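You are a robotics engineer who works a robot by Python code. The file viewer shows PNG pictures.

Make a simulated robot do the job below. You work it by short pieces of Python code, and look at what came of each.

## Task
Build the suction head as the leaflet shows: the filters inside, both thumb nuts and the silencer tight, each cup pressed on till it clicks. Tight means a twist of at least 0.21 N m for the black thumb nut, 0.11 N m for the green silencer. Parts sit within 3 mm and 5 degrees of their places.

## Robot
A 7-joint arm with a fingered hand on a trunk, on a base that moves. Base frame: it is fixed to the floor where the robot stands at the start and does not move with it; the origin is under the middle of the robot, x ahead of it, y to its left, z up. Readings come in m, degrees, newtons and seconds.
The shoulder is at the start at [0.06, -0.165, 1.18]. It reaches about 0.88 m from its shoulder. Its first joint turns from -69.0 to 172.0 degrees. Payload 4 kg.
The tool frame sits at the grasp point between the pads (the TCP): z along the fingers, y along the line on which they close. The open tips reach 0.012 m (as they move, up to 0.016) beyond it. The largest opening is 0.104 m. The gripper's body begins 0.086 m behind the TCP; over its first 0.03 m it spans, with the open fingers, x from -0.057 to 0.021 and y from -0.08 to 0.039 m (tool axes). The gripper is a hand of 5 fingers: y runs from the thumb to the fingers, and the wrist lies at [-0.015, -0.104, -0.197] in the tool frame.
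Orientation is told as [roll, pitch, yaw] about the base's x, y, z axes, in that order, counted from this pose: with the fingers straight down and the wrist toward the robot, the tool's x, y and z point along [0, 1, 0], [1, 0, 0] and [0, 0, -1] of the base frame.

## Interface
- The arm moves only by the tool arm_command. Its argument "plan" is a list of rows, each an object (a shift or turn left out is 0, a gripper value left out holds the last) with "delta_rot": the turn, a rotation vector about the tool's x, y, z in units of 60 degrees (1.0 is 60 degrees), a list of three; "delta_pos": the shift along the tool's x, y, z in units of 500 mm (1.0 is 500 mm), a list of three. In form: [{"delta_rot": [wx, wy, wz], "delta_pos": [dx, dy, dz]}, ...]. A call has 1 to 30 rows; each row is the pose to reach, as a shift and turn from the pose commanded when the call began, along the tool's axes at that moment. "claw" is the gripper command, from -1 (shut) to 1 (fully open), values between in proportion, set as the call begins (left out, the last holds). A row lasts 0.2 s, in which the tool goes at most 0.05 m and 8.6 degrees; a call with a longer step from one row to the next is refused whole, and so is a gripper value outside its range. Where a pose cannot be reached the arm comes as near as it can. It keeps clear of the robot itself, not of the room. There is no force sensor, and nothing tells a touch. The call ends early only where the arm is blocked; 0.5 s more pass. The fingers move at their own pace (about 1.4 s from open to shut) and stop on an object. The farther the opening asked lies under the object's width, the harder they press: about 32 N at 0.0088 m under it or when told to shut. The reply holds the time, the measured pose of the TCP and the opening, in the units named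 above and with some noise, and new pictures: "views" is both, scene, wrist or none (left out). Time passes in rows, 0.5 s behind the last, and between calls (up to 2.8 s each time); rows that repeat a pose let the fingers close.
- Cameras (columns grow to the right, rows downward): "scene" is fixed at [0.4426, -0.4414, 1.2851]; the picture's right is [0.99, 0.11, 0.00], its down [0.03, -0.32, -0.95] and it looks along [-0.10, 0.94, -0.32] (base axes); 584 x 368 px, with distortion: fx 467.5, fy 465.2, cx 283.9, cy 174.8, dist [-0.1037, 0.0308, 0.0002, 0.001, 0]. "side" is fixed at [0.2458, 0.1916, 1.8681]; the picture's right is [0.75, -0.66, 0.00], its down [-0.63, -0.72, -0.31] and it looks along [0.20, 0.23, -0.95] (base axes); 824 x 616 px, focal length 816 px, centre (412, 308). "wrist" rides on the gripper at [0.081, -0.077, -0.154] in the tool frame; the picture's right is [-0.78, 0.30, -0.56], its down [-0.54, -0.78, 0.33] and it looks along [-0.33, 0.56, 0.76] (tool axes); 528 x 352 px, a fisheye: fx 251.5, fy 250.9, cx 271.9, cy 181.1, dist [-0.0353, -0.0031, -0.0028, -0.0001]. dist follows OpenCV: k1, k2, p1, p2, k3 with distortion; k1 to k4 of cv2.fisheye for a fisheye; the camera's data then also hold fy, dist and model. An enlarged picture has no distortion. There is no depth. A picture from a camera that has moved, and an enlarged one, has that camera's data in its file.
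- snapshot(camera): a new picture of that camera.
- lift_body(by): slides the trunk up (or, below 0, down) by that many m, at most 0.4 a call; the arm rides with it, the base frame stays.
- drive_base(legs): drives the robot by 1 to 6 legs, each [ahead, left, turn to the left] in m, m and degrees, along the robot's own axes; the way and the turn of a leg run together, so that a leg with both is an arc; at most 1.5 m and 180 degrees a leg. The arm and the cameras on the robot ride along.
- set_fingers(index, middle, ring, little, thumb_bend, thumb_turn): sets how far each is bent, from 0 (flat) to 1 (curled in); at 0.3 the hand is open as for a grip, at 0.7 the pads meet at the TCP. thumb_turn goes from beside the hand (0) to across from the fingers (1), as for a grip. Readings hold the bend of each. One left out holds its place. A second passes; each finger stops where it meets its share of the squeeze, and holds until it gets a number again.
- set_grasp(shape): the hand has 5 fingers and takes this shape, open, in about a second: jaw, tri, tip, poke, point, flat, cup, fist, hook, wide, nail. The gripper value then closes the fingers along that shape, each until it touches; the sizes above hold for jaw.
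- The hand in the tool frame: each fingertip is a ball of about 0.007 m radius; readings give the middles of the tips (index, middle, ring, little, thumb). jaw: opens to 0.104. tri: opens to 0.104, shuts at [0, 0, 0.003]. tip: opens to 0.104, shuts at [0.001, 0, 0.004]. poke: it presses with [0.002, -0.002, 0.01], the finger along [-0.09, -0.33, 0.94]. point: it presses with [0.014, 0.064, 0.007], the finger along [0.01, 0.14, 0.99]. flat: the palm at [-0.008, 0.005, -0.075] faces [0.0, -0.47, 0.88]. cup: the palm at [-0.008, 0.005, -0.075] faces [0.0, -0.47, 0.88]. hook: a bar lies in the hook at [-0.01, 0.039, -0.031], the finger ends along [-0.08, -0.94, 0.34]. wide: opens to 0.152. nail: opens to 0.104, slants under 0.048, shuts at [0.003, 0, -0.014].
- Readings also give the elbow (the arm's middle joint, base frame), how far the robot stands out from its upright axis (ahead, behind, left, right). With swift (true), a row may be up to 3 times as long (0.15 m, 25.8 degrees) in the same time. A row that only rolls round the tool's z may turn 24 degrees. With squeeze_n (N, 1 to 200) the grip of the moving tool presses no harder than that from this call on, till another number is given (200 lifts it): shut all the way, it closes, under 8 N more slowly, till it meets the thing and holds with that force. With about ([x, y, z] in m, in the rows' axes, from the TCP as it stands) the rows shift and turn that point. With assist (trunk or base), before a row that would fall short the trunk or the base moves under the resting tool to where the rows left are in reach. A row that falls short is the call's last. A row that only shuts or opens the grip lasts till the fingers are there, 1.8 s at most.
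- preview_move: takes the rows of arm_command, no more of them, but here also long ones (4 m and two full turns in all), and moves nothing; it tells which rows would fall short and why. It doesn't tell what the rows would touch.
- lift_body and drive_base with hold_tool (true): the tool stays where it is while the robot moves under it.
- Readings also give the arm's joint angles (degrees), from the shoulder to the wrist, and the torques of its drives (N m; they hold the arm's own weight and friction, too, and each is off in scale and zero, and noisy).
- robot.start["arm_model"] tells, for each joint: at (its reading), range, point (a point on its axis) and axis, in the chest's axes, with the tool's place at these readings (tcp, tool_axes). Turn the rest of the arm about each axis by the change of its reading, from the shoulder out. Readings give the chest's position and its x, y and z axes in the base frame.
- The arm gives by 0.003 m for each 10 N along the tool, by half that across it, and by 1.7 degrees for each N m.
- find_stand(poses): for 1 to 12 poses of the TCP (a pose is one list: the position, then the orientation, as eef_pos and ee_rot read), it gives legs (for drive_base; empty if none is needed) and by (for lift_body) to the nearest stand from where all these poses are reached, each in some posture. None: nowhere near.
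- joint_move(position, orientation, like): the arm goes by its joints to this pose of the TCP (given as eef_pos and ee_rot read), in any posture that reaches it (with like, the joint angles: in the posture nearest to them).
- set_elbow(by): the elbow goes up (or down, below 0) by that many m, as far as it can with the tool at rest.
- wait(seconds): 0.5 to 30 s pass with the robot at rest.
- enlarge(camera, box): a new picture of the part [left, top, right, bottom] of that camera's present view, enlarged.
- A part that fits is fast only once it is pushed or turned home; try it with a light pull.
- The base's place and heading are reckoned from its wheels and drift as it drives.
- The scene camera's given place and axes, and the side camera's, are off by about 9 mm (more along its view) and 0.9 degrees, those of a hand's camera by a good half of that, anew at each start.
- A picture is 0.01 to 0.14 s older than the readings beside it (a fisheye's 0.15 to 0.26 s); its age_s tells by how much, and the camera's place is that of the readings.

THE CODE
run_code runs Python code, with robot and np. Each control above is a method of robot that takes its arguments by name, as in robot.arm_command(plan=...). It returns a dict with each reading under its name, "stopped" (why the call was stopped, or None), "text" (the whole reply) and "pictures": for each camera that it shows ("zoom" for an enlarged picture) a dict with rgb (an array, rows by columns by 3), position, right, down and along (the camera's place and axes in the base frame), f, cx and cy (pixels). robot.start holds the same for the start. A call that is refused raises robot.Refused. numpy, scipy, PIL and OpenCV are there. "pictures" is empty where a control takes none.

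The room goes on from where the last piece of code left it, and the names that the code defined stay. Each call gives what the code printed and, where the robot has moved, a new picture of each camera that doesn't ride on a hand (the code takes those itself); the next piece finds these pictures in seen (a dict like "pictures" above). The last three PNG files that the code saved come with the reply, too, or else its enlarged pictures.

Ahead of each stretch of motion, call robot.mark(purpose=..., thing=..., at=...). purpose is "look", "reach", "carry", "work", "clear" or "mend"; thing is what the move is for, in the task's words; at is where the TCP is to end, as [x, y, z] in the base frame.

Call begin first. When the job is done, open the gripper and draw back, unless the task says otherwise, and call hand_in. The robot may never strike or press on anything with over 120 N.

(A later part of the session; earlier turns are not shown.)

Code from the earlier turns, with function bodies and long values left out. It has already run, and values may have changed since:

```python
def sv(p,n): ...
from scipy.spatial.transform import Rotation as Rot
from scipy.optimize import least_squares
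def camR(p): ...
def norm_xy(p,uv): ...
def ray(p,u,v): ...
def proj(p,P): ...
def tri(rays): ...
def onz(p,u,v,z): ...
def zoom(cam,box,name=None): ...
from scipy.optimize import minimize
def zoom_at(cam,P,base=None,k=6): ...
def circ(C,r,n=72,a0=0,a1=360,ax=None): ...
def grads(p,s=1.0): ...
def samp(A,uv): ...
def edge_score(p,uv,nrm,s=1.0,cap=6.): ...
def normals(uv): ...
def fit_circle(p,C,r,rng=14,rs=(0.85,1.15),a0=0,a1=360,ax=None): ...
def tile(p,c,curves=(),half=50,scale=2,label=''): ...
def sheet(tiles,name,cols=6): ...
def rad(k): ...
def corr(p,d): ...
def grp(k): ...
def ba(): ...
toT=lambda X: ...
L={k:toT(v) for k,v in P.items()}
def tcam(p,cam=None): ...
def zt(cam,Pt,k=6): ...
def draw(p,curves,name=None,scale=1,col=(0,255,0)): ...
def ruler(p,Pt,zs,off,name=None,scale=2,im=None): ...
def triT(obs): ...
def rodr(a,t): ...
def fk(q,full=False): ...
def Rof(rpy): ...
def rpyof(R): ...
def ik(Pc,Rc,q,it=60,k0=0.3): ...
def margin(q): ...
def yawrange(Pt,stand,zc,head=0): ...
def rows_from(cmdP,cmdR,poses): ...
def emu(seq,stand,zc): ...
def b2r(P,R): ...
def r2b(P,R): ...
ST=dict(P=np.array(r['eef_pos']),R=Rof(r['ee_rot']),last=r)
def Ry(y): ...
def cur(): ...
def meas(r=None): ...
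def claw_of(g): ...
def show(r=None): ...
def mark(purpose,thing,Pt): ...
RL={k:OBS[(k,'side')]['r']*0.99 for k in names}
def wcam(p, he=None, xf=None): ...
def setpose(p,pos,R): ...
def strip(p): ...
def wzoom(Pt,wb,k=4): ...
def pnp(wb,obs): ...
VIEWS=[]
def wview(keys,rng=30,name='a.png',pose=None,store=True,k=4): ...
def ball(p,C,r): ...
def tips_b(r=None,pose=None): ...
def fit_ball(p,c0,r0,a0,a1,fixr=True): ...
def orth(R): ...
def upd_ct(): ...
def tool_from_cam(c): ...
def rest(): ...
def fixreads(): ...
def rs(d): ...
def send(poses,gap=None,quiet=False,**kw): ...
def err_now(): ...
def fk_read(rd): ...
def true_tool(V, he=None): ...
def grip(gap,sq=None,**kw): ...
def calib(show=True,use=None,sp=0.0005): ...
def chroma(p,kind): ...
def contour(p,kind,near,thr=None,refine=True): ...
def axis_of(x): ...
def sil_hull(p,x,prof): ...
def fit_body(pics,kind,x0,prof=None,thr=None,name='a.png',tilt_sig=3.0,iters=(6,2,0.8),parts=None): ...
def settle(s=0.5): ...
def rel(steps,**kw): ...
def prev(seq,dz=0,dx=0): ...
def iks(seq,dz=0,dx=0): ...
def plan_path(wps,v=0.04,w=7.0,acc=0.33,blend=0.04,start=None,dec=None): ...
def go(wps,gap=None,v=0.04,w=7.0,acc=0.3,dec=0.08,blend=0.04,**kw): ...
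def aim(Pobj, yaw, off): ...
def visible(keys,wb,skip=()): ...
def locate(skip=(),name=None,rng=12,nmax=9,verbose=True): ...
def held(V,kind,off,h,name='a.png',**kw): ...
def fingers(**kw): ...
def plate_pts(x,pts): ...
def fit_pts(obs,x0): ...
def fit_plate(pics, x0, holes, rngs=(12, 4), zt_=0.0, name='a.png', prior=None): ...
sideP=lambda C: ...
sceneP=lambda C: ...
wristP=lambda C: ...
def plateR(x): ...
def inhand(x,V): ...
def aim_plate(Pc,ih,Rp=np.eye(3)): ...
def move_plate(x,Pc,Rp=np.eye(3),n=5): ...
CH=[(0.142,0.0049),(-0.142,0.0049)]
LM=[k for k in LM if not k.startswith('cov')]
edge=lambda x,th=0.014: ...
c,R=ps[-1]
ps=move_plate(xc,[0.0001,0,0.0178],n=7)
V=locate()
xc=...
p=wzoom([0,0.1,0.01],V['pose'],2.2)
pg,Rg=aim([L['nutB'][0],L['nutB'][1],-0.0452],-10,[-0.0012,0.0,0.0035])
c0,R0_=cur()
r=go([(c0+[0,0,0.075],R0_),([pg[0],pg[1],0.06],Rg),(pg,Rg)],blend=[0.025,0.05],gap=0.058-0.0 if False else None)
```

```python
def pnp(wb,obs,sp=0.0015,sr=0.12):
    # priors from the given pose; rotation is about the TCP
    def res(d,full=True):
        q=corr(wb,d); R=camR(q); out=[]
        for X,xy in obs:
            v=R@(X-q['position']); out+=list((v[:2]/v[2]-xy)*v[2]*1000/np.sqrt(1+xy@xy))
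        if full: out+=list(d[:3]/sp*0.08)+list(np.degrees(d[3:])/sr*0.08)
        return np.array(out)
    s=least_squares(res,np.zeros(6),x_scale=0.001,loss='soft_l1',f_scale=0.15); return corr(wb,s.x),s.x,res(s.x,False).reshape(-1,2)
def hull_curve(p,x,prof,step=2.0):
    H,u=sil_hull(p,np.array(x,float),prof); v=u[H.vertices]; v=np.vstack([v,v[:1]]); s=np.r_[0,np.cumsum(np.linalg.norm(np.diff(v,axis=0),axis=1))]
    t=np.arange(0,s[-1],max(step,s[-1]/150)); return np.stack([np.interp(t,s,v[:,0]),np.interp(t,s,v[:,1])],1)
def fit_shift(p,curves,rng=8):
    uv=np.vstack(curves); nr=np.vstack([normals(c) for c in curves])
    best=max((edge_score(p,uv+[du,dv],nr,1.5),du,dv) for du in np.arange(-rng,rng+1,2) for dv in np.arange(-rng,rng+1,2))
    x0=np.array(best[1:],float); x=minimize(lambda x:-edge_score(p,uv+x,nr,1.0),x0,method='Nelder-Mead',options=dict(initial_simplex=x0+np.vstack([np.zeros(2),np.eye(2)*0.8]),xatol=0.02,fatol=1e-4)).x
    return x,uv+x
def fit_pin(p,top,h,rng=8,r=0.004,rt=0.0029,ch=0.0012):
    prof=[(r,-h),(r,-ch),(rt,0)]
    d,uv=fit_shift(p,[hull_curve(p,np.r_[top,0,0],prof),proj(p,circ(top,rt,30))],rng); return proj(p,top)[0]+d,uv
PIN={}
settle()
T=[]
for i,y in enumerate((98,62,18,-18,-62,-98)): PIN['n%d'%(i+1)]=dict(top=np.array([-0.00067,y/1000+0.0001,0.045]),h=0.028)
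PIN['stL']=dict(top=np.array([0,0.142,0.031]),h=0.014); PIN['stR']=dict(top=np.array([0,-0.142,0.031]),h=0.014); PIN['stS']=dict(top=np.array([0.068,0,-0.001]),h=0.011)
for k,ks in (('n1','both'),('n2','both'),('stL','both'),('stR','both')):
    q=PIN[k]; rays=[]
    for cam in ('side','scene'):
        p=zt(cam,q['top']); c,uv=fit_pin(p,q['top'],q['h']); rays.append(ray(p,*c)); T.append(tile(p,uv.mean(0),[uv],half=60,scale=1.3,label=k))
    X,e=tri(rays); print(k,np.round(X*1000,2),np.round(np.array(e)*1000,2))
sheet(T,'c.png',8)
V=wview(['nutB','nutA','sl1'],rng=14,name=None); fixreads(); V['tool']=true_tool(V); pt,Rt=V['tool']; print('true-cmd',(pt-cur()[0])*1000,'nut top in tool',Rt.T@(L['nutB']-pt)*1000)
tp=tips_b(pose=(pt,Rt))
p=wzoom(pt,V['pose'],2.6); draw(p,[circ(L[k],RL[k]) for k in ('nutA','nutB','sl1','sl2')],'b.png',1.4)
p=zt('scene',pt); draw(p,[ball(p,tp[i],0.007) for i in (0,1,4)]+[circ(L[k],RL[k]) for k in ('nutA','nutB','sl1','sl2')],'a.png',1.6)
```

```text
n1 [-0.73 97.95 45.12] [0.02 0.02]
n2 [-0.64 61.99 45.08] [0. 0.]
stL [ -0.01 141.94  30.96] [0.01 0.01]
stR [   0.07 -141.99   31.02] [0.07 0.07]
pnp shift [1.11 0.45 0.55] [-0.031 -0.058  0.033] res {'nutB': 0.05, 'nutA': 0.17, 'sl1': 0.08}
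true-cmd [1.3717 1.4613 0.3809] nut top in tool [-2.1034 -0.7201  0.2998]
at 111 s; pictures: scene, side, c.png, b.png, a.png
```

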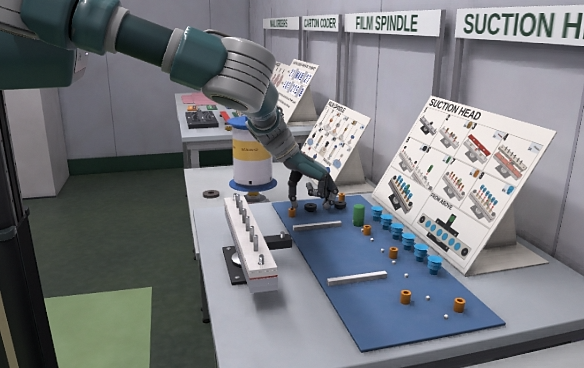

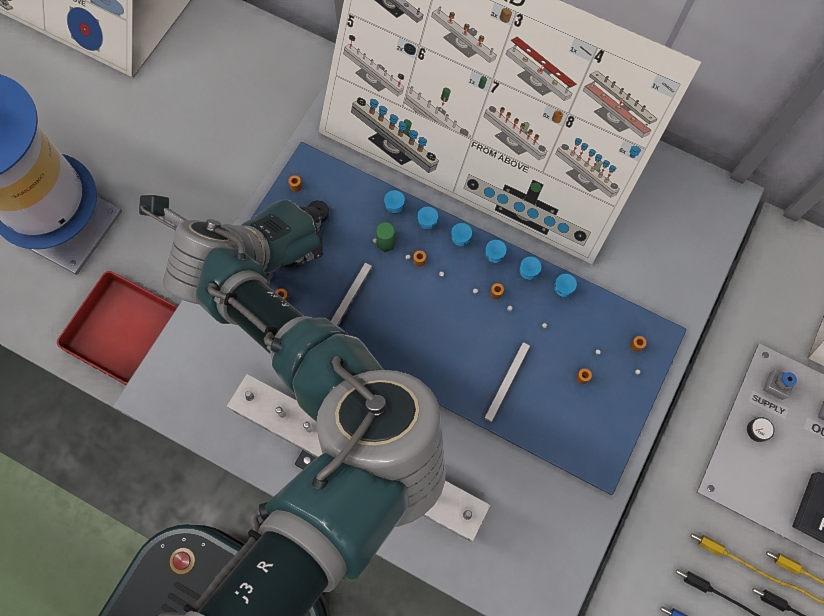

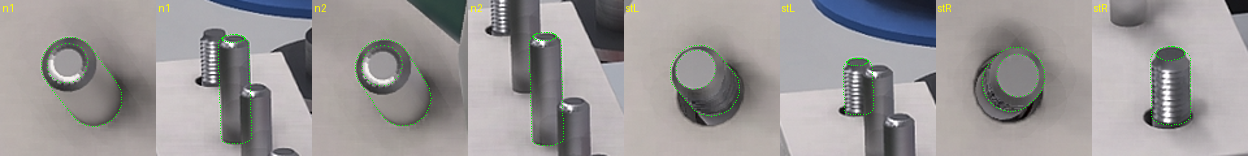

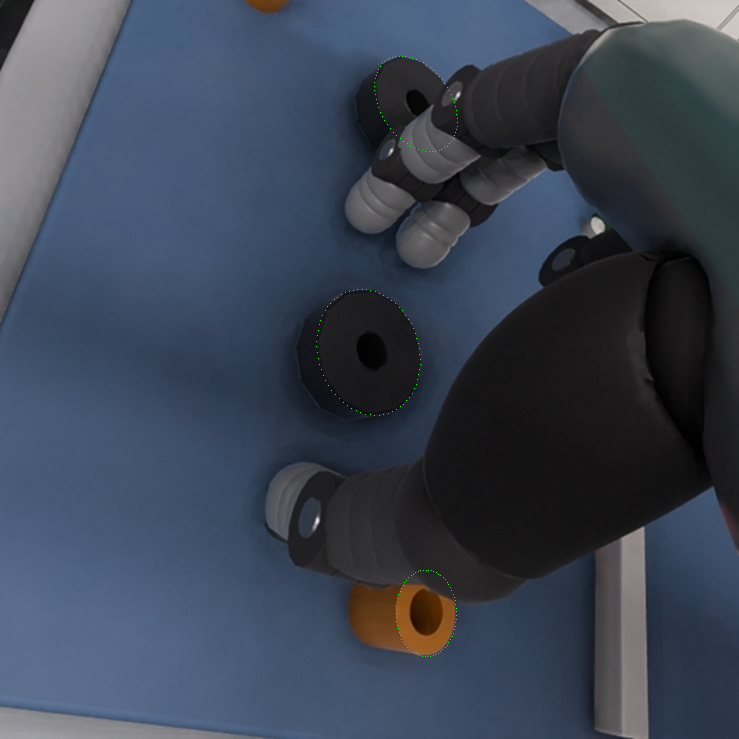

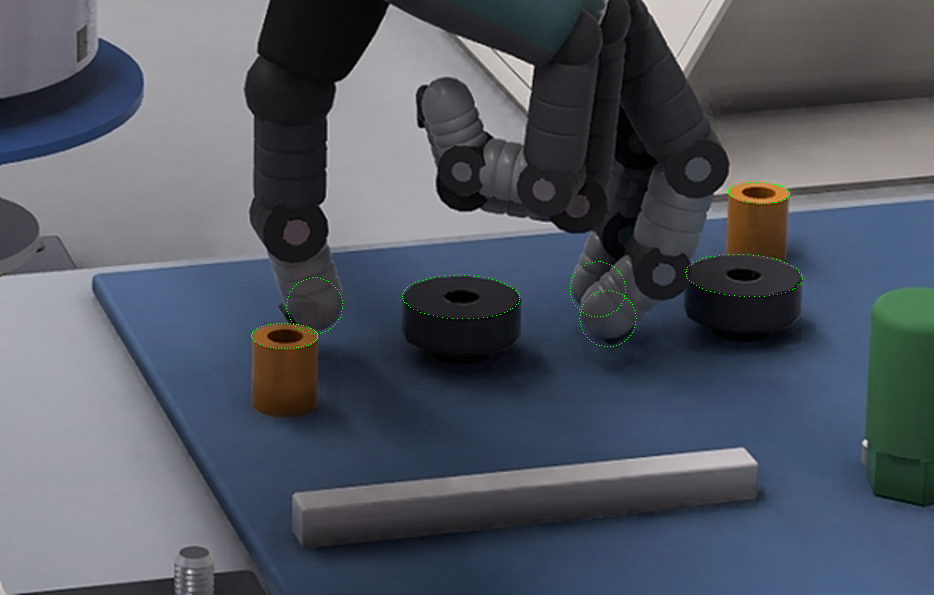

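```python
def locate(keys=None,pins=(),skip=(),name=None,rng=12,nmax=6,k=4):
    raw=strip(robot.snapshot(camera='wrist')['pictures']['wrist']); wb=wcam(raw)
    ks=keys if keys is not None else sorted(visible(LM,wb,skip),key=lambda k:np.linalg.norm(L[k]-wb['position']))[:nmax]
    T=[];obs=[];kk=[]
    for key in ks:
        p=wzoom(L[key],wb,k); c,r_,uv,sc=fit_circle(p,L[key],RL[key],rng=rng,rs=(1,1)); obs.append((L[key].copy(),norm_xy(p,c)[0])); T.append((p,c,uv,key)); kk.append(key)
    for key in pins:
        q=PIN[key]; p=wzoom(q['top']-[0,0,q['h']/2],wb,k); c,uv=fit_pin(p,q['top'],q['h'],rng=rng+4); obs.append((q['top'].copy(),norm_xy(p,c)[0])); T.append((p,uv.mean(0),uv,key)); kk.append(key)
    q,d,e=pnp(wb,obs)
    for _ in range(3):
        en=np.linalg.norm(e,axis=1)
        if en.max()<0.3 or len(en)<=3: break
        j=en.argmax(); print(' drop',kk.pop(j),round(en[j],2)); obs.pop(j); q,d,e=pnp(wb,obs)
    if name: sheet([tile(p,c,[uv],half=max(50,int(np.ptp(uv,axis=0).max()*0.6)),scale=1,label=key).resize((150,150)) for p,c,uv,key in T],name,min(8,len(T)))
    V=dict(raw=raw,obs=obs,keys=kk,pose=q,e=e,read={k:v for k,v in ST['last'].items() if k!='pictures'},cmd=(ST['P'].copy(),ST['R'].copy()))
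    VIEWS.append(V); pt,Rt=true_tool(V); V['tool']=(pt,Rt); pc,Rc=cur()
    print('tool',np.round(pt*1000,2),np.round(rpyof(Rt),2),'true-cmd',np.round((pt-pc)*1000,2),np.round(np.degrees(Rot.from_matrix(Rt@Rc.T).as_rotvec()),2),'true-cam',np.round((pt-rest()[0])*1000,2),'res',dict(zip(kk,np.round(np.linalg.norm(e,axis=1),2).tolist())))
    return V
LM=[k for k in LM if k!='nutB']
r=rel([[-0.5,-0.7,-1.4]])
r=grip(0.0,14)
OFF=np.array([-0.0014,-0.0004,0.0138])   # nut bottom in tool
pp,Rp=aim([0,0.142,0.038],10,OFF); mark('carry','thumb nut',pp-[0,0,0.01])
c0,R0_=cur()
r=go([([c0[0],c0[1],0.08],R0_),(pp+[0,0,0.028],Rp),(pp,Rp)],blend=[0.06,0.022]); settle()
V=locate(keys=['sl2','nutA','sl1'],name='c.png'); pt,Rt=V['tool']
sv(robot.snapshot(camera='wrist')['pictures']['wrist'],'a.png')
Cn=pt+Rt@OFF
p=zt('scene',Cn); im=draw(p,[circ(Cn+[0,0,0.015],0.0147),circ(Cn,0.009)],'b.png',1.6)
```

```text
t111.2 cmd [188.2 213.8 -42.3] [ -0.4  -0.2 -10.2] meas-cmd [0.7 1.8 3.3] [ 0.23 -0.03 -0.12] gap 0.0584 q [69.8, 11.2, -108.4, 78.6, 32.5, -67.4, 101.5] chest z 1.3323
    cam-derived - cmd [0.8 2.9 2.2] [ 0.38  0.08 -0.02]
t113.1 gap 0.0201 bend [0.65, 0.63, 0.96, 0.97, 0.6, 1.0] tips [[7.4, 13.4, 4.6], [-8.6, 16.4, 4.3], [1.2, -20.7, 2.2]]
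t116.2 cmd [ -0.3 142.7  52.6] [-0.4 -0.   9.8] meas-cmd [2.2 0.2 1.1] [ 0.   -0.31  0.18] gap 0.0176 q [77.7, 35.5, -115.9, 131.7, 21.3, -79.0, 102.2] chest z 1.3328
    cam-derived - cmd [ 0.1  1.6 -1.3] [ 0.12 -0.09  0.24]
tool [  1.01 143.92  51.55] [-0.37 -0.21 10.03] true-cmd [ 1.36  1.18 -1.05] [ 0.07 -0.17  0.23] true-cam [ 1.   -0.18 -0.11] res {'sl2': 0.03, 'nutA': 0.15, 'sl1': 0.09}
at 117 s; pictures: scene, side, c.png, a.png, b.png
```

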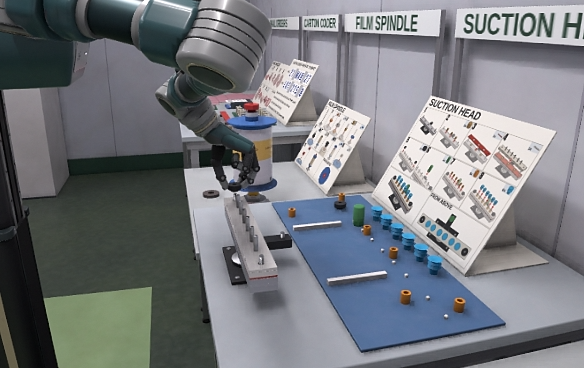

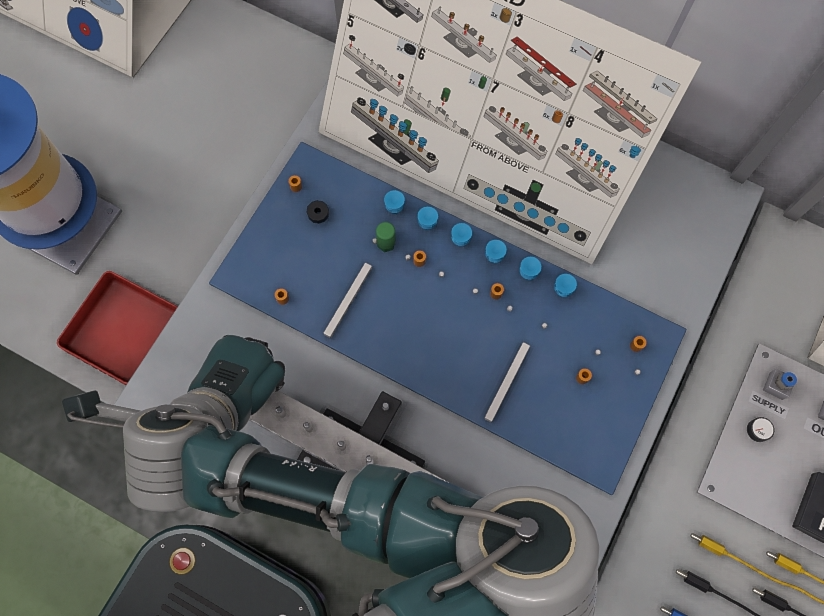

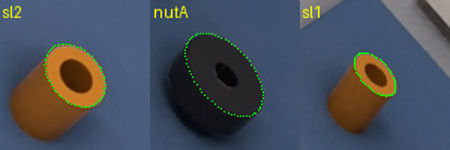

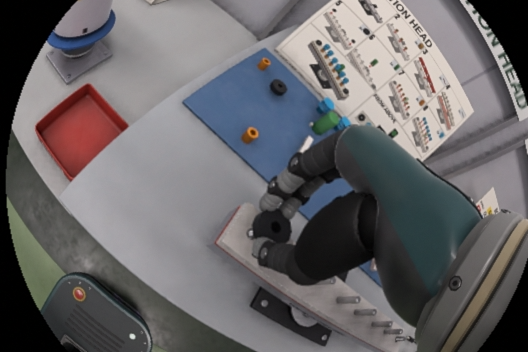

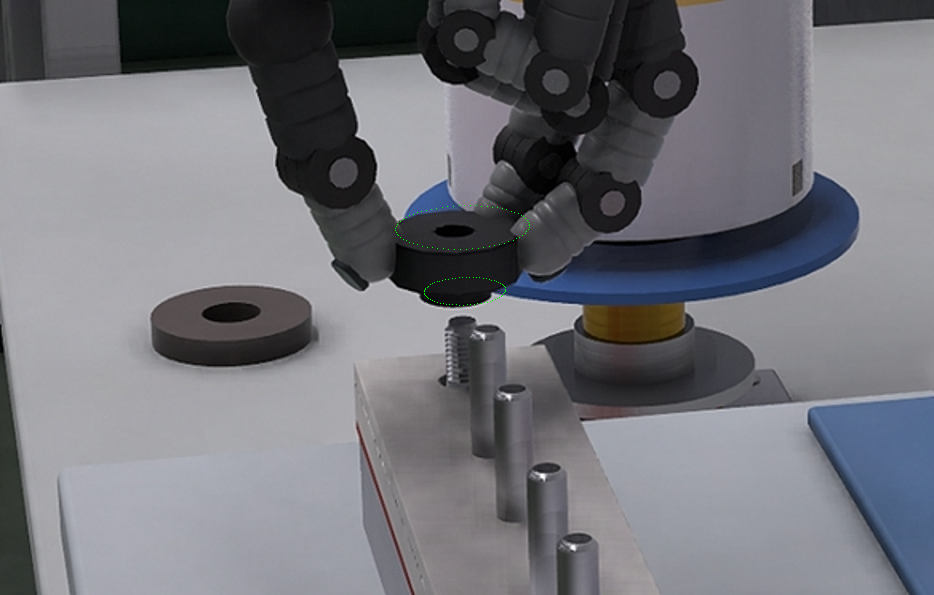

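```python
def bright(p,g=0.55):
    q=dict(p); q['rgb']=(255*(np.asarray(p['rgb'],float)/255)**g).astype(np.uint8); return q
def crop(p,Pc,half,scale,curves=(),g=0.6,label=''):
    c=proj(p,Pc)[0]; return tile(bright(p,g),c,[proj(p,cv) for cv in curves],half=half,scale=scale,label=label)
A=L['nutA']
V=locate(keys=['sl2','nutA','sl1'],pins=['n4','n5'],name='c.png'); pt,Rt=V['tool']
pw=wzoom(Cn+[0,0,0.008],V['pose'],6); ps=zt('scene',Cn)
sheet([crop(zt('side',A),A,85,2.5,[circ(A,0.015,48),circ(A,0.0042,24)]),crop(zt('scene',A),A-[0,0,0.006],42,5.06,[circ(A,0.015,48),circ(A-[0,0,0.0152],0.008,24),circ(A-[0,0,0.0102],0.015,48)]),crop(pw,Cn+[0,0,0.008],150,1.417),crop(ps,Cn+[0,0,0.003],60,3.54)],'a.png',2)
```

```text
tool [  0.74 144.02  51.76] [-0.35 -0.2   9.99] true-cmd [ 1.09  1.27 -0.84] [ 0.09 -0.16  0.19] true-cam [ 0.73 -0.08  0.09] res {'sl2': 0.05, 'nutA': 0.17, 'sl1': 0.11, 'n4': 0.04, 'n5': 0.02}
at 117 s; pictures: c.png, a.png
```

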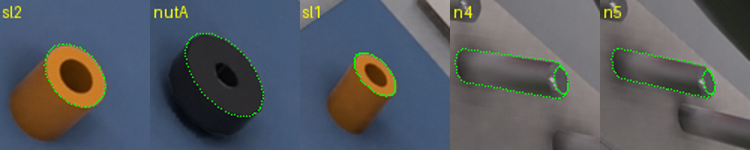

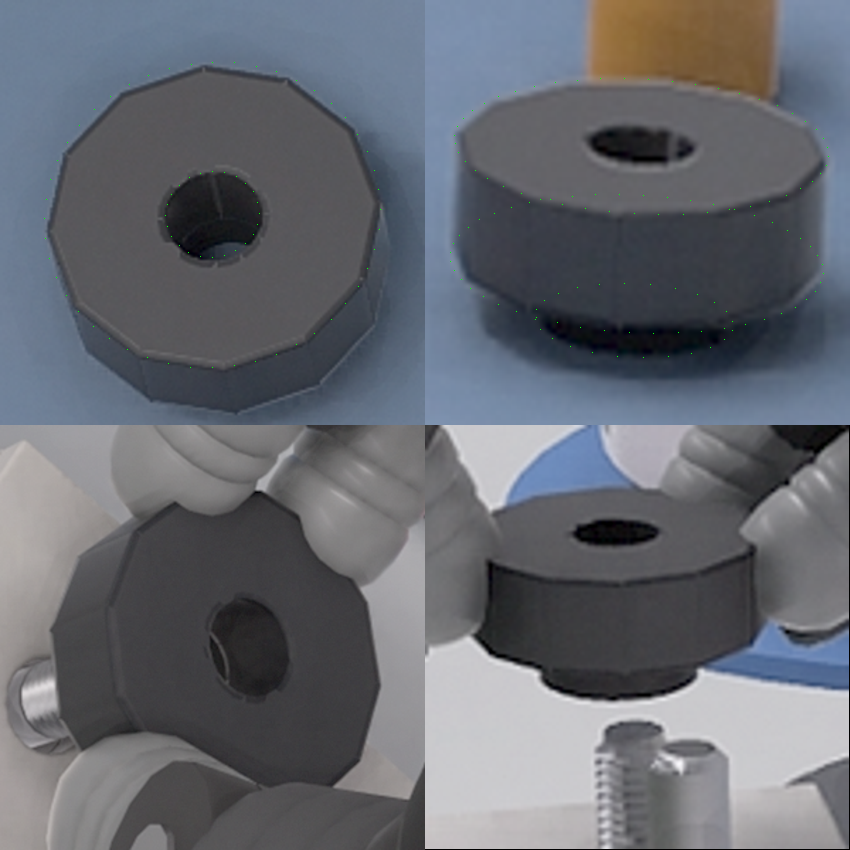

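```python
def bodyR(x): return Rot.from_rotvec([x[3],x[4],0]).as_matrix()@Rot.from_euler('z',x[5]).as_matrix()
def nut_model(x,cam):
    # returns local points and tangents of the edges that this camera can see
    R=bodyR(x); c=R.T@(cam-x[:3]); P=[];Tn=[]
    vs=np.array([[np.cos(a),np.sin(a),0] for a in np.radians(np.arange(13)*30)])*0.0149
    for i in range(12):
        t=vs[i+1]-vs[i]; n=(vs[i]+vs[i+1])/2; facing=n@(c-n)>0.15*np.linalg.norm(n)*np.linalg.norm(c)
        for f in np.linspace(0.15,0.85,7):
            P.append(vs[i]+t*f+[0,0,0.0149]);Tn.append(t)
            if facing: P.append(vs[i]+t*f+[0,0,0.0051]);Tn.append(t)
    for a in np.radians(np.arange(0,360,8)):
        e=np.array([np.cos(a),np.sin(a),0]); t=np.array([-e[1],e[0],0])
        P.append(e*0.0044+[0,0,0.015]);Tn.append(t)
        q=e*0.008; d=c-q; h=q+d*(0.005/d[2])
        if e@d>0 and np.hypot(h[0],h[1])>0.0155: P.append(q);Tn.append(t); P.append(q);Tn.append(t)
    Tn=np.array(Tn); return np.array(P),Tn/np.linalg.norm(Tn,axis=1,keepdims=True)
def fit_edges(pics,x0,model,name='a.png',sig=(0.003,0.003,0.003,0.06,0.06,0.5),rngs=(5,3,2),coarse=16,phases=None,show=True):
    x0=np.array(x0,float); x=x0.copy()
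    def pr(p,x,M):
        R=bodyR(x); X=x[:3]+M[0]@R.T; uv=proj(p,X); t=proj(p,X+M[1]@R.T*1e-4)-uv; t/=np.linalg.norm(t,axis=1,keepdims=True); return uv,np.stack([t[:,1],-t[:,0]],1)
    if coarse:
        best=None
        for ph in (phases if phases is not None else [x0[5]]):
            x=x0.copy(); x[5]=ph; tot=0; sh=[]
            for p in pics:
                uv,nr=pr(p,x,model(x,p['position']))
                b=max((edge_score(p,uv+[du,dv],nr,1.5),du,dv) for du in range(-coarse,coarse+1,2) for dv in range(-coarse,coarse+1,2)); tot+=b[0]; sh.append(b[1:])
            if best is None or tot>best[0]: best=(tot,ph,sh)
        x=x0.copy(); x[5]=best[1]; C=x[:3]+[0,0,0.01]
        f=lambda d:np.concatenate([proj(p,C+d)[0]-proj(p,C)[0]-s for p,s in zip(pics,best[2])]+[d/np.array(sig[:3])])
        x[:3]+=least_squares(f,np.zeros(3),x_scale=1e-3).x
    xp=x.copy(); xp[3:5]=x0[3:5]
    for rng in rngs:
        D_=[]
        for p in pics:
            M=model(x,p['position']); uv,nr=pr(p,x,M); ts=np.arange(-rng,rng+.01,0.25); gx,gy=grads(p,0.9)
            g=np.array([np.linalg.norm(samp(gx,uv+t*nr)*nr[:,:1]+samp(gy,uv+t*nr)*nr[:,1:],axis=1) for t in ts]); j=g.argmax(0); gm=g.max(0)
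            w=np.clip(gm/6,0,1)*((j>0)&(j<len(ts)-1)); D_.append((M,uv+ts[j][:,None]*nr,nr,w))
        f=lambda x:np.concatenate([w*((pr(p,x,M)[0]-tg)*nr).sum(1) for p,(M,tg,nr,w) in zip(pics,D_)]+[(x-xp)/np.array(sig)*0.5])
        s=least_squares(f,x,x_scale=[1e-3]*3+[0.02]*3,loss='cauchy',f_scale=0.7); x=s.x
    if name:
        T=[]
        for p in pics:
            uv,_=pr(p,x,model(x,p['position'])); c=(uv.min(0)+uv.max(0))/2; h=int(np.ptp(uv,axis=0).max()/2*1.35); T.append(tile(bright(p),c,[uv],half=h,scale=200/h).resize((400,400)))
        sheet(T,name,len(T))
    if show: print('bottom',np.round(x[:3]*1000,2),'tilt',np.round(np.degrees(x[3:5]),2),'phase %.1f'%(np.degrees(x[5])%30))
    return x
xa=fit_edges([zt('side',A),zt('scene',A)],np.r_[A[:2],-0.056,0,0,0],nut_model,name='b.png',coarse=4,phases=np.radians(np.arange(0,30,5)))
xn=fit_edges([pw,ps],np.r_[Cn,0,0,0],nut_model,phases=np.radians(np.arange(0,30,5)),coarse=20)
print('in tool',Rt.T@(xn[:3]-pt)*1000)
```

```text
bottom [263.4  211.24 -55.74] tilt [-0.37 -0.47] phase 3.0
bottom [ -1.42 141.56  37.37] tilt [-0.76  0.95] phase 23.4
in tool [-1.9616 -2.6047 14.3946]
at 117 s; pictures: b.png, a.png
```

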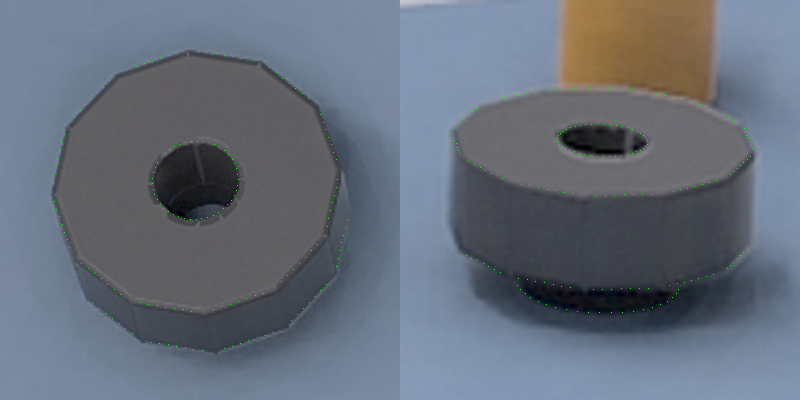

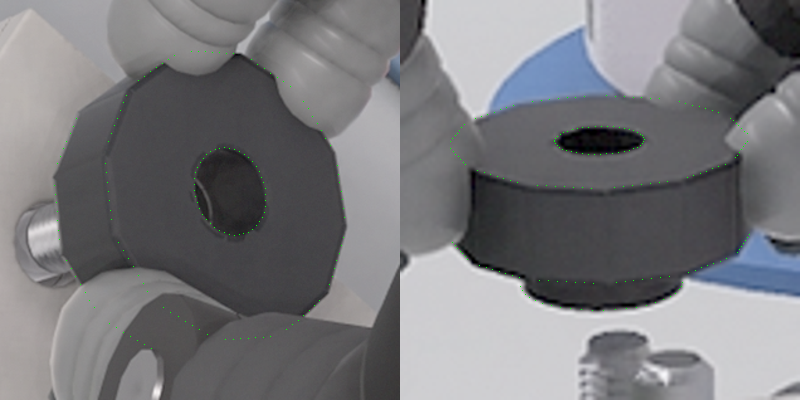

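```python
def move_body(x,Pb,n=4,level=True,yaw=0,ease=True):
    c,R=cur(); rv=(-np.array([x[3],x[4],0]) if level else np.zeros(3)); out=[]
    fs=(0.5-0.5*np.cos(np.pi*np.arange(1,n+1)/n)) if ease else np.arange(1,n+1)/n
    for f in fs:
        d=Rot.from_euler('z',yaw*f,degrees=True).as_matrix()@Rot.from_rotvec(rv*f).as_matrix(); out.append((x[:3]+(np.array(Pb)-x[:3])*f+d@(c-x[:3]),d@R))
    return out
def see_nut(x0,keys,pins,name='a.png',phases=True,coarse=14,scene=True):
    V=locate(keys=keys,pins=pins); C=x0[:3]+[0,0,0.008]
    x=fit_edges([wzoom(C,V['pose'],6)]+([zt('scene',C)] if scene else []),x0,nut_model,name=name,phases=np.radians(np.arange(0,30,5)) if phases else None,coarse=coarse)
    pt,Rt=V['tool']; print('   in tool',np.round(Rt.T@(x[:3]-pt)*1000,2),'phase-yaw %.1f'%((np.degrees(x[5])-rpyof(Rt)[2])%30)); return V,x
ps_=move_body(xn,[0,0.142,0.0335],n=3); c,R=ps_[-1]
r=send(ps_+[(c-[0,0,d],R) for d in (0.0015,0.0035,0.005,0.006)]); settle(); print(ST['last']['joint torques'])
V,xn=see_nut(np.r_[0,0.142,0.028,0,0,xn[5]],['sl2','nutA','sl1'],['n4','n5'])
```

```text
t118.3 cmd [  0.8 143.   42.8] [ 0.2 -1.1  9.8] meas-cmd [0.4 0.4 1.8] [-0.06  0.15  0.08] gap 0.0176 q [76.2, 35.7, -116.3, 130.7, 18.8, -78.0, 102.7] chest z 1.3329
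    cam-derived - cmd [ 0.3  3.2 -0.6] [0.11 0.34 0.32]
[11.51, 1.24, 4.8, 2.79, -0.84, -0.05, -0.02]
tool [  2.05 144.98  42.52] [ 0.27 -0.85 10.01] true-cmd [ 1.23  1.99 -0.25] [0.06 0.25 0.21] true-cam [ 0.85 -1.27  0.29] res {'sl2': 0.01, 'nutA': 0.16, 'sl1': 0.12, 'n4': 0.02, 'n5': 0.01}
bottom [  0.06 142.6   27.99] tilt [-0.14  0.11] phase 24.0
   in tool [-2.06 -2.59 14.48] phase-yaw 14.0
at 119 s; pictures: scene, side, a.png
```

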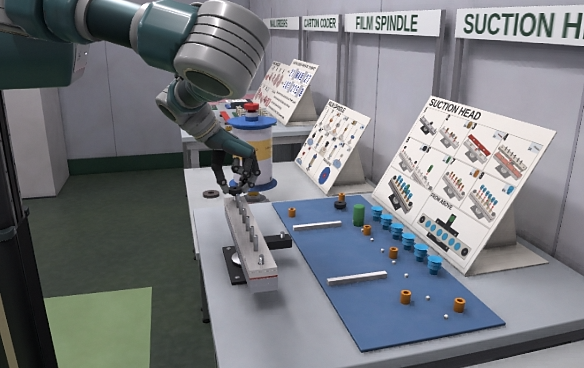

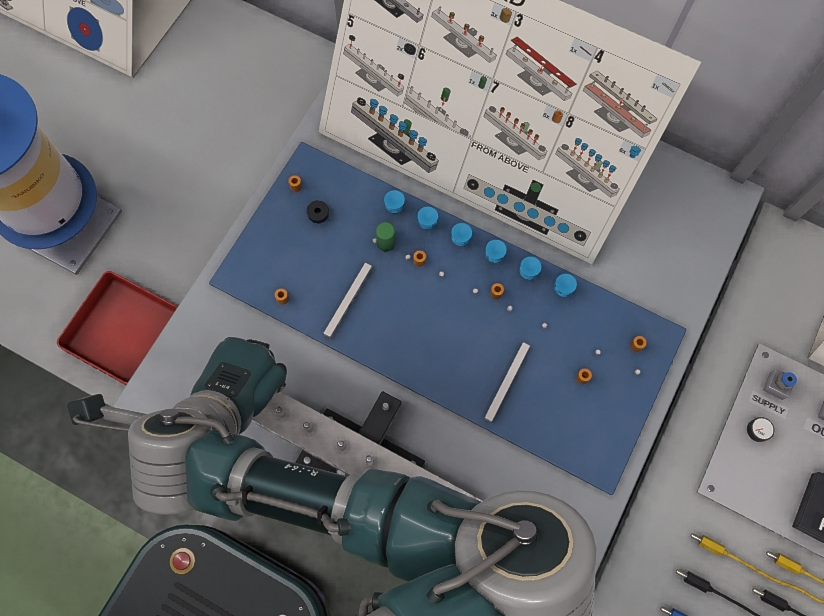

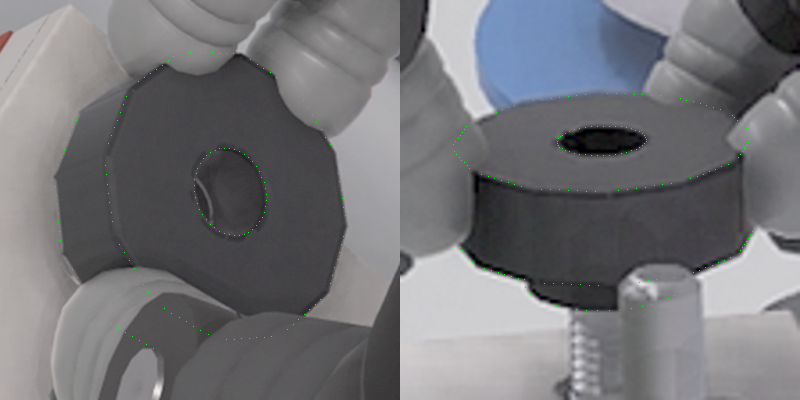

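```python
r=rel([[0,-0.4,-1.5],[0,-0.5,-3],[0,-0.5,-4.5]]); settle(); print(ST['last']['joint torques'])
V,xn=see_nut(np.r_[0,0.142,0.024,0,0,xn[5]],['sl2','nutA','sl1'],['n4','n5'],phases=False)
```

```text
t119.7 cmd [  0.8 142.5  38.3] [ 0.2 -1.1  9.8] meas-cmd [0.3 1.5 0.1] [0.05 0.07 0.08] gap 0.0176 q [75.6, 35.7, -116.6, 130.3, 18.0, -77.7, 102.8] chest z 1.3329
    cam-derived - cmd [ 1.4  2.3 -0.2] [0.18 0.23 0.35]
[11.67, 1.97, 4.61, 2.84, -0.78, -0.12, -0.03]
tool [  1.82 144.24  37.73] [ 0.28 -0.88 10.06] true-cmd [ 1.    1.75 -0.53] [0.07 0.23 0.27] true-cam [-0.29 -0.48 -0.26] res {'sl2': 0.01, 'nutA': 0.08, 'sl1': 0.08, 'n4': 0.05, 'n5': 0.03}
bottom [ -0.12 141.74  23.25] tilt [0.62 0.62] phase 25.0
   in tool [-2.19 -2.57 14.43] phase-yaw 14.9
at 120 s; pictures: scene, side, a.png
```

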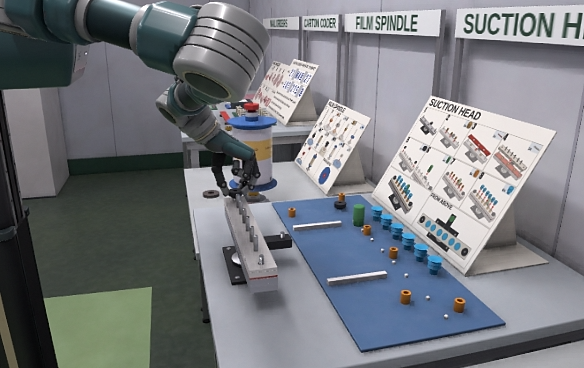

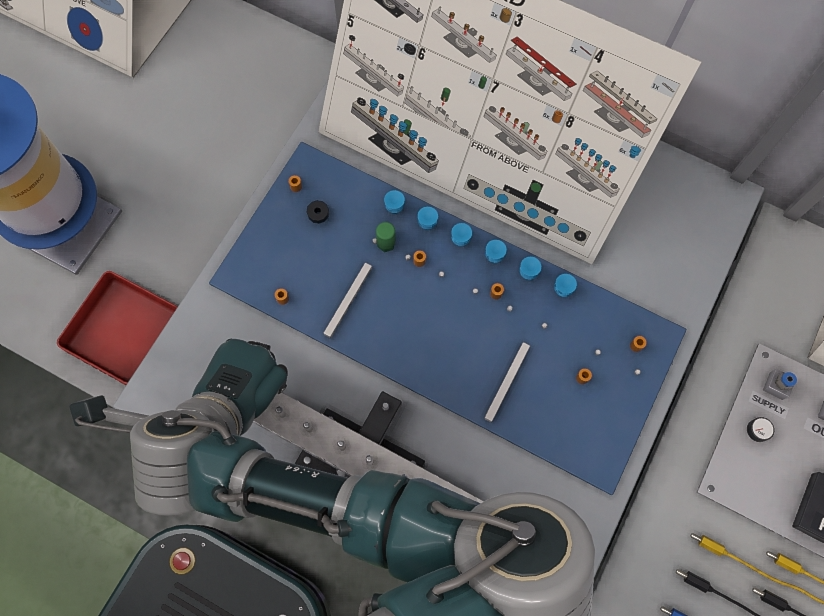

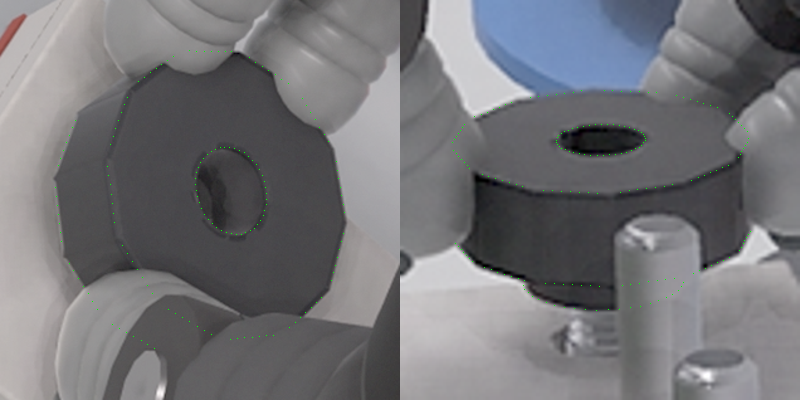

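```python
r=rel([[0,0,-1.5],[0,0,-3.2],[0,0,-4.6]]); settle(); print(ST['last']['joint torques'])
V,xn=see_nut(np.r_[0,0.142,0.020,0,0,xn[5]],['sl2','nutA','sl1'],['n4','n5'],phases=False)
```

```text
t121.3 cmd [  0.8 142.5  33.7] [ 0.2 -1.1  9.8] meas-cmd [0.7 1.2 4. ] [ 0.07 -0.03  0.08] gap 0.0181 q [75.2, 35.6, -116.6, 129.9, 17.6, -77.5, 102.8] chest z 1.3334
    cam-derived - cmd [-0.2  2.4  2.1] [0.26 0.22 0.37]
[10.25, 2.66, 2.77, 2.1, -0.12, -0.15, -0.08]
tool [  2.04 144.76  35.93] [ 0.41 -0.93 10.16] true-cmd [1.22 2.28 2.26] [0.21 0.2  0.37] true-cam [ 1.13 -0.31  0.2 ] res {'sl2': 0.03, 'nutA': 0.14, 'sl1': 0.11, 'n4': 0.04, 'n5': 0.02}
bottom [ -0.08 141.79  22.1 ] tilt [-0.32  0.15] phase 24.4
   in tool [-2.65 -2.83 13.76] phase-yaw 14.2
at 122 s; pictures: scene, side, a.png
```

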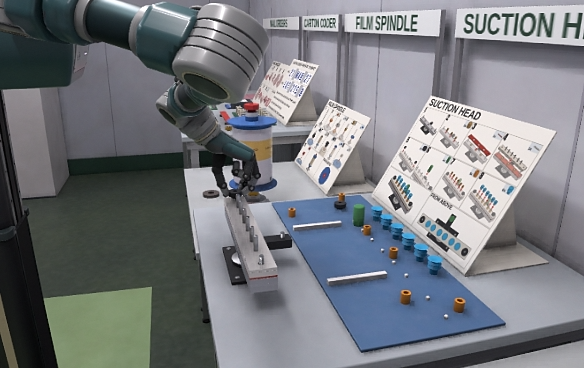

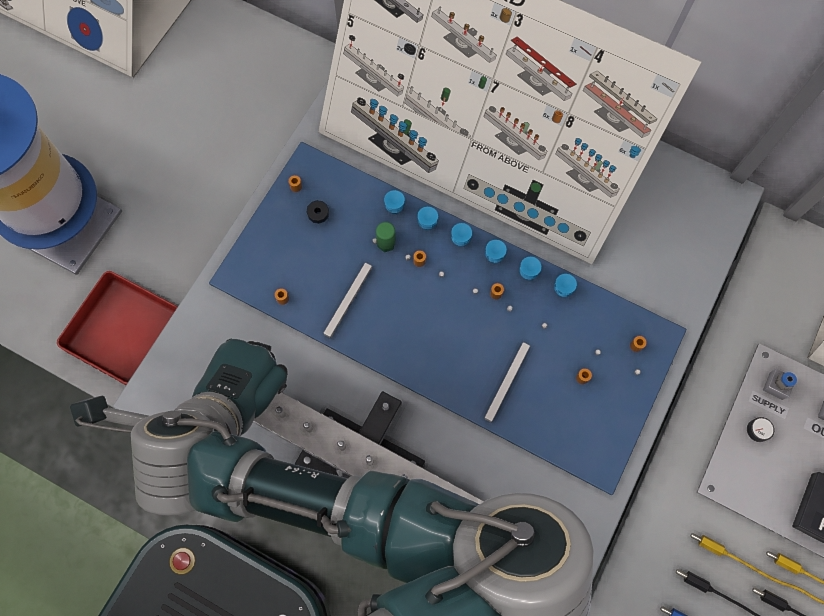

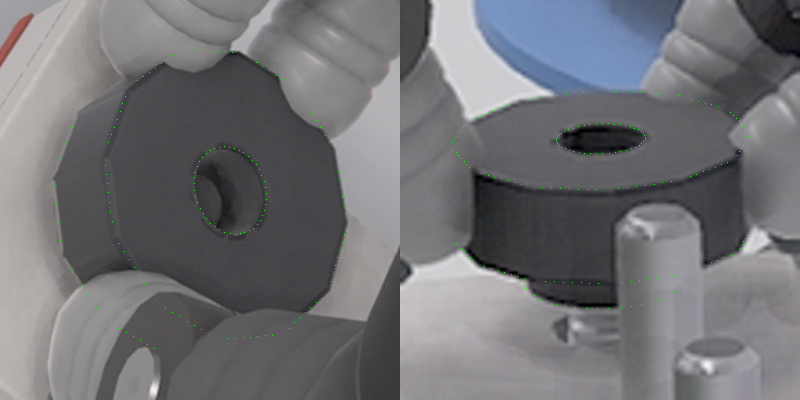

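```python
def arc(Pax,dyaw,dz=0.0,w=8.0,acc=0.34,start=None,dP=(0,0)):
    c,R=start or cur(); N=1
    while True:
        st=np.array([min(1,acc*(k+1),acc*(N-k)) for k in range(N)])
        if st.sum()*w>=abs(dyaw): break
        N+=1
    out=[]; Pax=np.array([Pax[0],Pax[1],0.])
    for f in np.cumsum(st)/st.sum():
        d=Rot.from_euler('z',dyaw*f,degrees=True).as_matrix(); out.append((Pax+d@(c-Pax)+[dP[0]*f,dP[1]*f,dz*f],d@R))
    return out
pt,Rt=V['tool']; e_=np.array([0.001,0.0016,0]); axc=np.array([0,0.142,0])-e_
mark('work','thumb nut',cur()[0])
ps_=arc(axc,-65,dz=0.0003); print(len(ps_),prev(ps_[1::2]))
r=send(ps_); settle(); print(ST['last']['joint torques'],ST['last']['finger_gap'])
sv(robot.snapshot(camera='wrist')['pictures']['wrist'],'b.png')
draw(zt('scene',[0,0.142,0.035]),[circ([0,0.142,0.037],0.015)],'a.png',1.6)
```

```text
11 every row is in reach
t124.4 cmd [  1.7 139.6  34. ] [  0.2  -1.1 -55.2] meas-cmd [2.7 2.  3.2] [ 0.24 -0.48 -0.11] gap 0.0178 q [68.3, 17.8, -104.8, 115.1, 45.9, -115.5, 155.4] chest z 1.3332
    cam-derived - cmd [2.7 2.6 2. ] [ 0.55 -0.46 -0.  ]
[9.64, -0.63, 3.03, 2.87, 0.7, -0.09, -0.15] 0.0178
at 125 s; pictures: scene, side, b.png, a.png
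```

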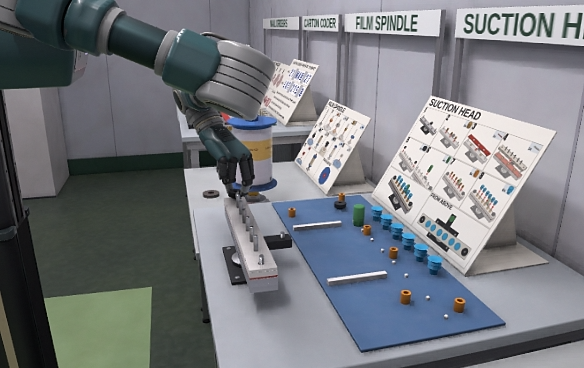

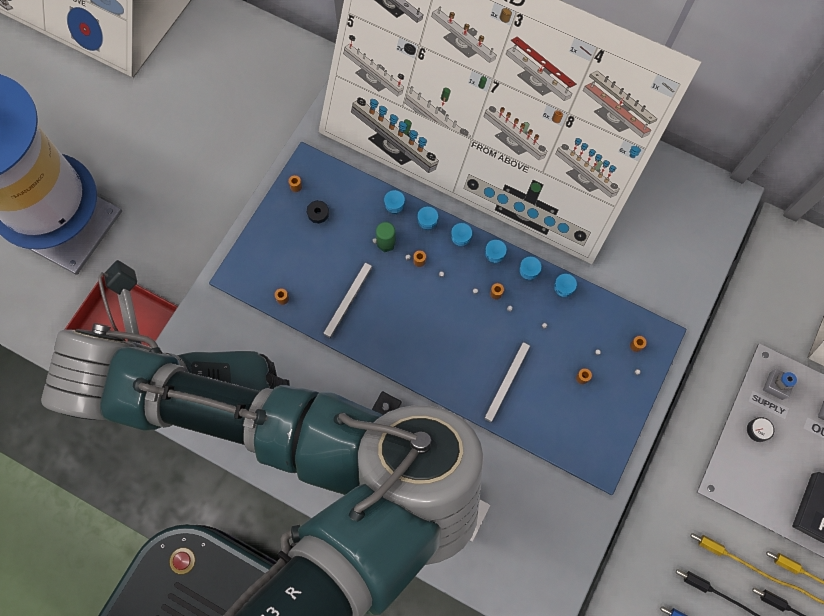

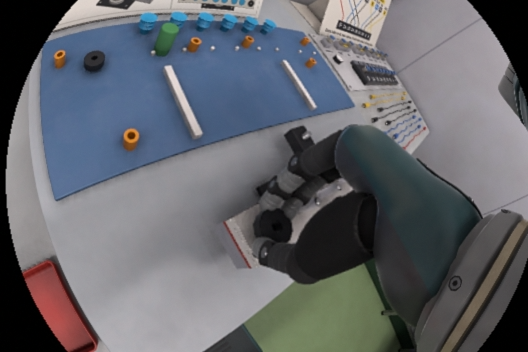

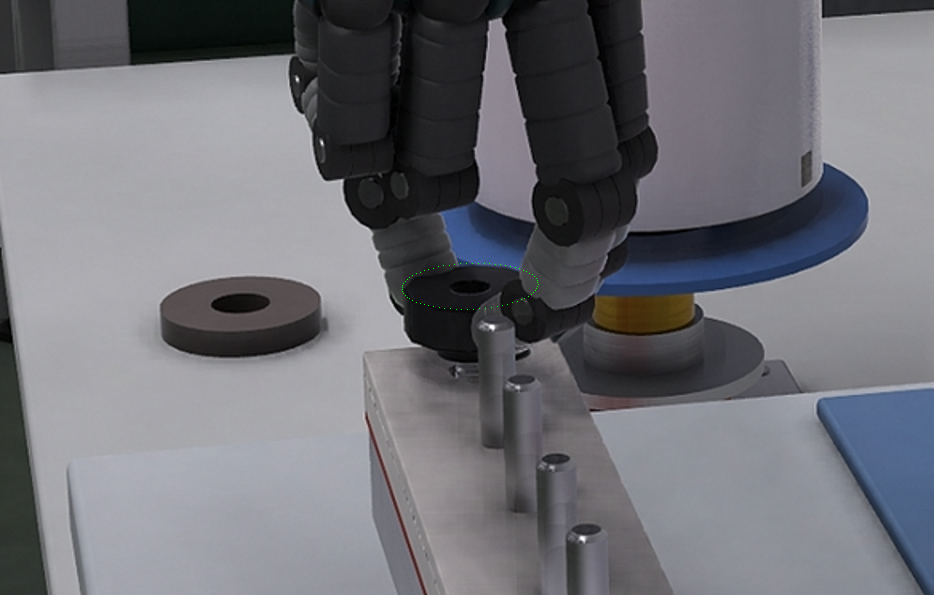

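```python
V,xn=see_nut(np.r_[0,0.142,0.022,0,0,xn[5]-np.radians(65)],['sl2','nutA','sl1','sl3','sl4'],[],phases=False,coarse=8)
def nut_z(Y,z0,ph0=None,cams=('scene',),name=None):
    x0=np.r_[0,Y,z0,0,0,0 if ph0 is None else ph0]
    return fit_edges([zt(c,x0[:3]+[0,0,0.008]) for c in cams],x0,nut_model,name=name,sig=(0.0002,0.00002,0.003,0.002,0.002,0.5),phases=np.radians(np.arange(0,30,5)) if ph0 is None else None,coarse=6)
nut_z(0.142,0.022)
```

```text
tool [  2.68 141.73  36.04] [  0.77  -0.9  -55.26] true-cmd [1.02 2.1  2.08] [ 0.5  -0.38 -0.05] true-cam [-1.67 -0.56  0.1 ] res {'sl2': 0.04, 'nutA': 0.09, 'sl1': 0.06, 'sl3': 0.04, 'sl4': 0.04}
bottom [ -0.2  141.75  21.97] tilt [-0.43  0.1 ] phase 18.8
   in tool [-2.54 -1.88 14.02] phase-yaw 14.0
bottom [ -0.05 142.    21.83] tilt [-0.96 -0.16] phase 21.3
at 125 s; pictures: a.png
```

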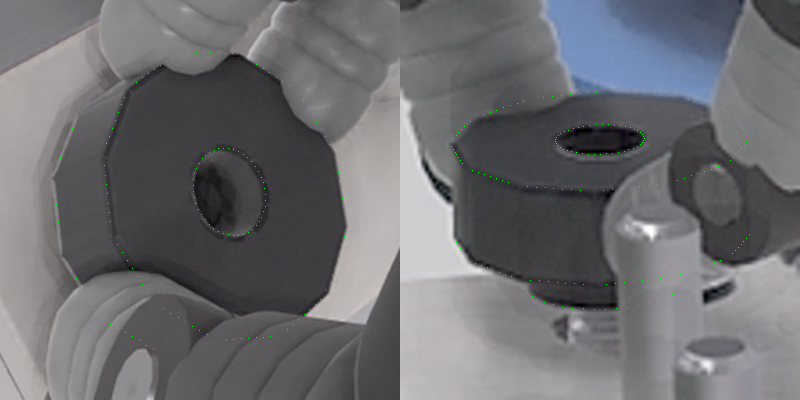

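```python
E=np.array([0.001,0.0015,-0.0004]); ER=Rot.from_rotvec(np.radians([0.25,0.0,0.15])).as_matrix()
def spin(Pax,y0,y1,z0,z1,off,w=14.0,acc=0.3,blend_from=None):
    N=1
    while True:
        st=np.array([min(1,acc*(k+1),acc*(N-k)) for k in range(N)])
        if st.sum()*w>=abs(y1-y0): break
        N+=1
    out=[]
    for f in np.cumsum(st)/st.sum(): out.append(aim([Pax[0],Pax[1],z0+(z1-z0)*f],y0+(y1-y0)*f,off))
    if blend_from is not None:
        p0,R0=aim([Pax[0],Pax[1],z0],y0,off); dp=blend_from[0]-p0; rv=Rot.from_matrix(blend_from[1]@R0.T).as_rotvec()
        fs=np.cumsum(st)/st.sum(); out=[(p+dp*max(0,1-2*f),Rot.from_rotvec(rv*max(0,1-2*f)).as_matrix()@R) for (p,R),f in zip(out,fs)]
    return out
def yaw_now(): return rpyof(ER@cur()[1])[2]
NOFF=np.array([-0.0014,-0.0014,0.014])
zn=0.0219
r=grip(0.037)
ps_=spin([0,0.142],yaw_now(),66,zn,zn,NOFF,blend_from=cur()); print(len(ps_))
try: r=send(ps_)
except robot.Refused as ex: print('refused',ex)
```

```text
t126.4 gap 0.0365 bend [0.55, 0.55, 0.96, 0.98, 0.56, 1.0] tips [[8.5, 26.5, 4.1], [-9.3, 26.4, 3.8], [0.4, -27.2, 2.7]]
12
t129.4 cmd [ -1.7 142.3  36.3] [-0.1  0.2 65.8] meas-cmd [0.5 1.7 1.9] [ 0.11 -0.23  0.23] gap 0.0365 q [92.7, 40.8, -131.7, 122.1, 35.4, -24.3, 47.1] chest z 1.3345
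    cam-derived - cmd [-0.6  2.6 -1.2] [0.05 0.04 0.37]
at 129 s; pictures: scene, side
```

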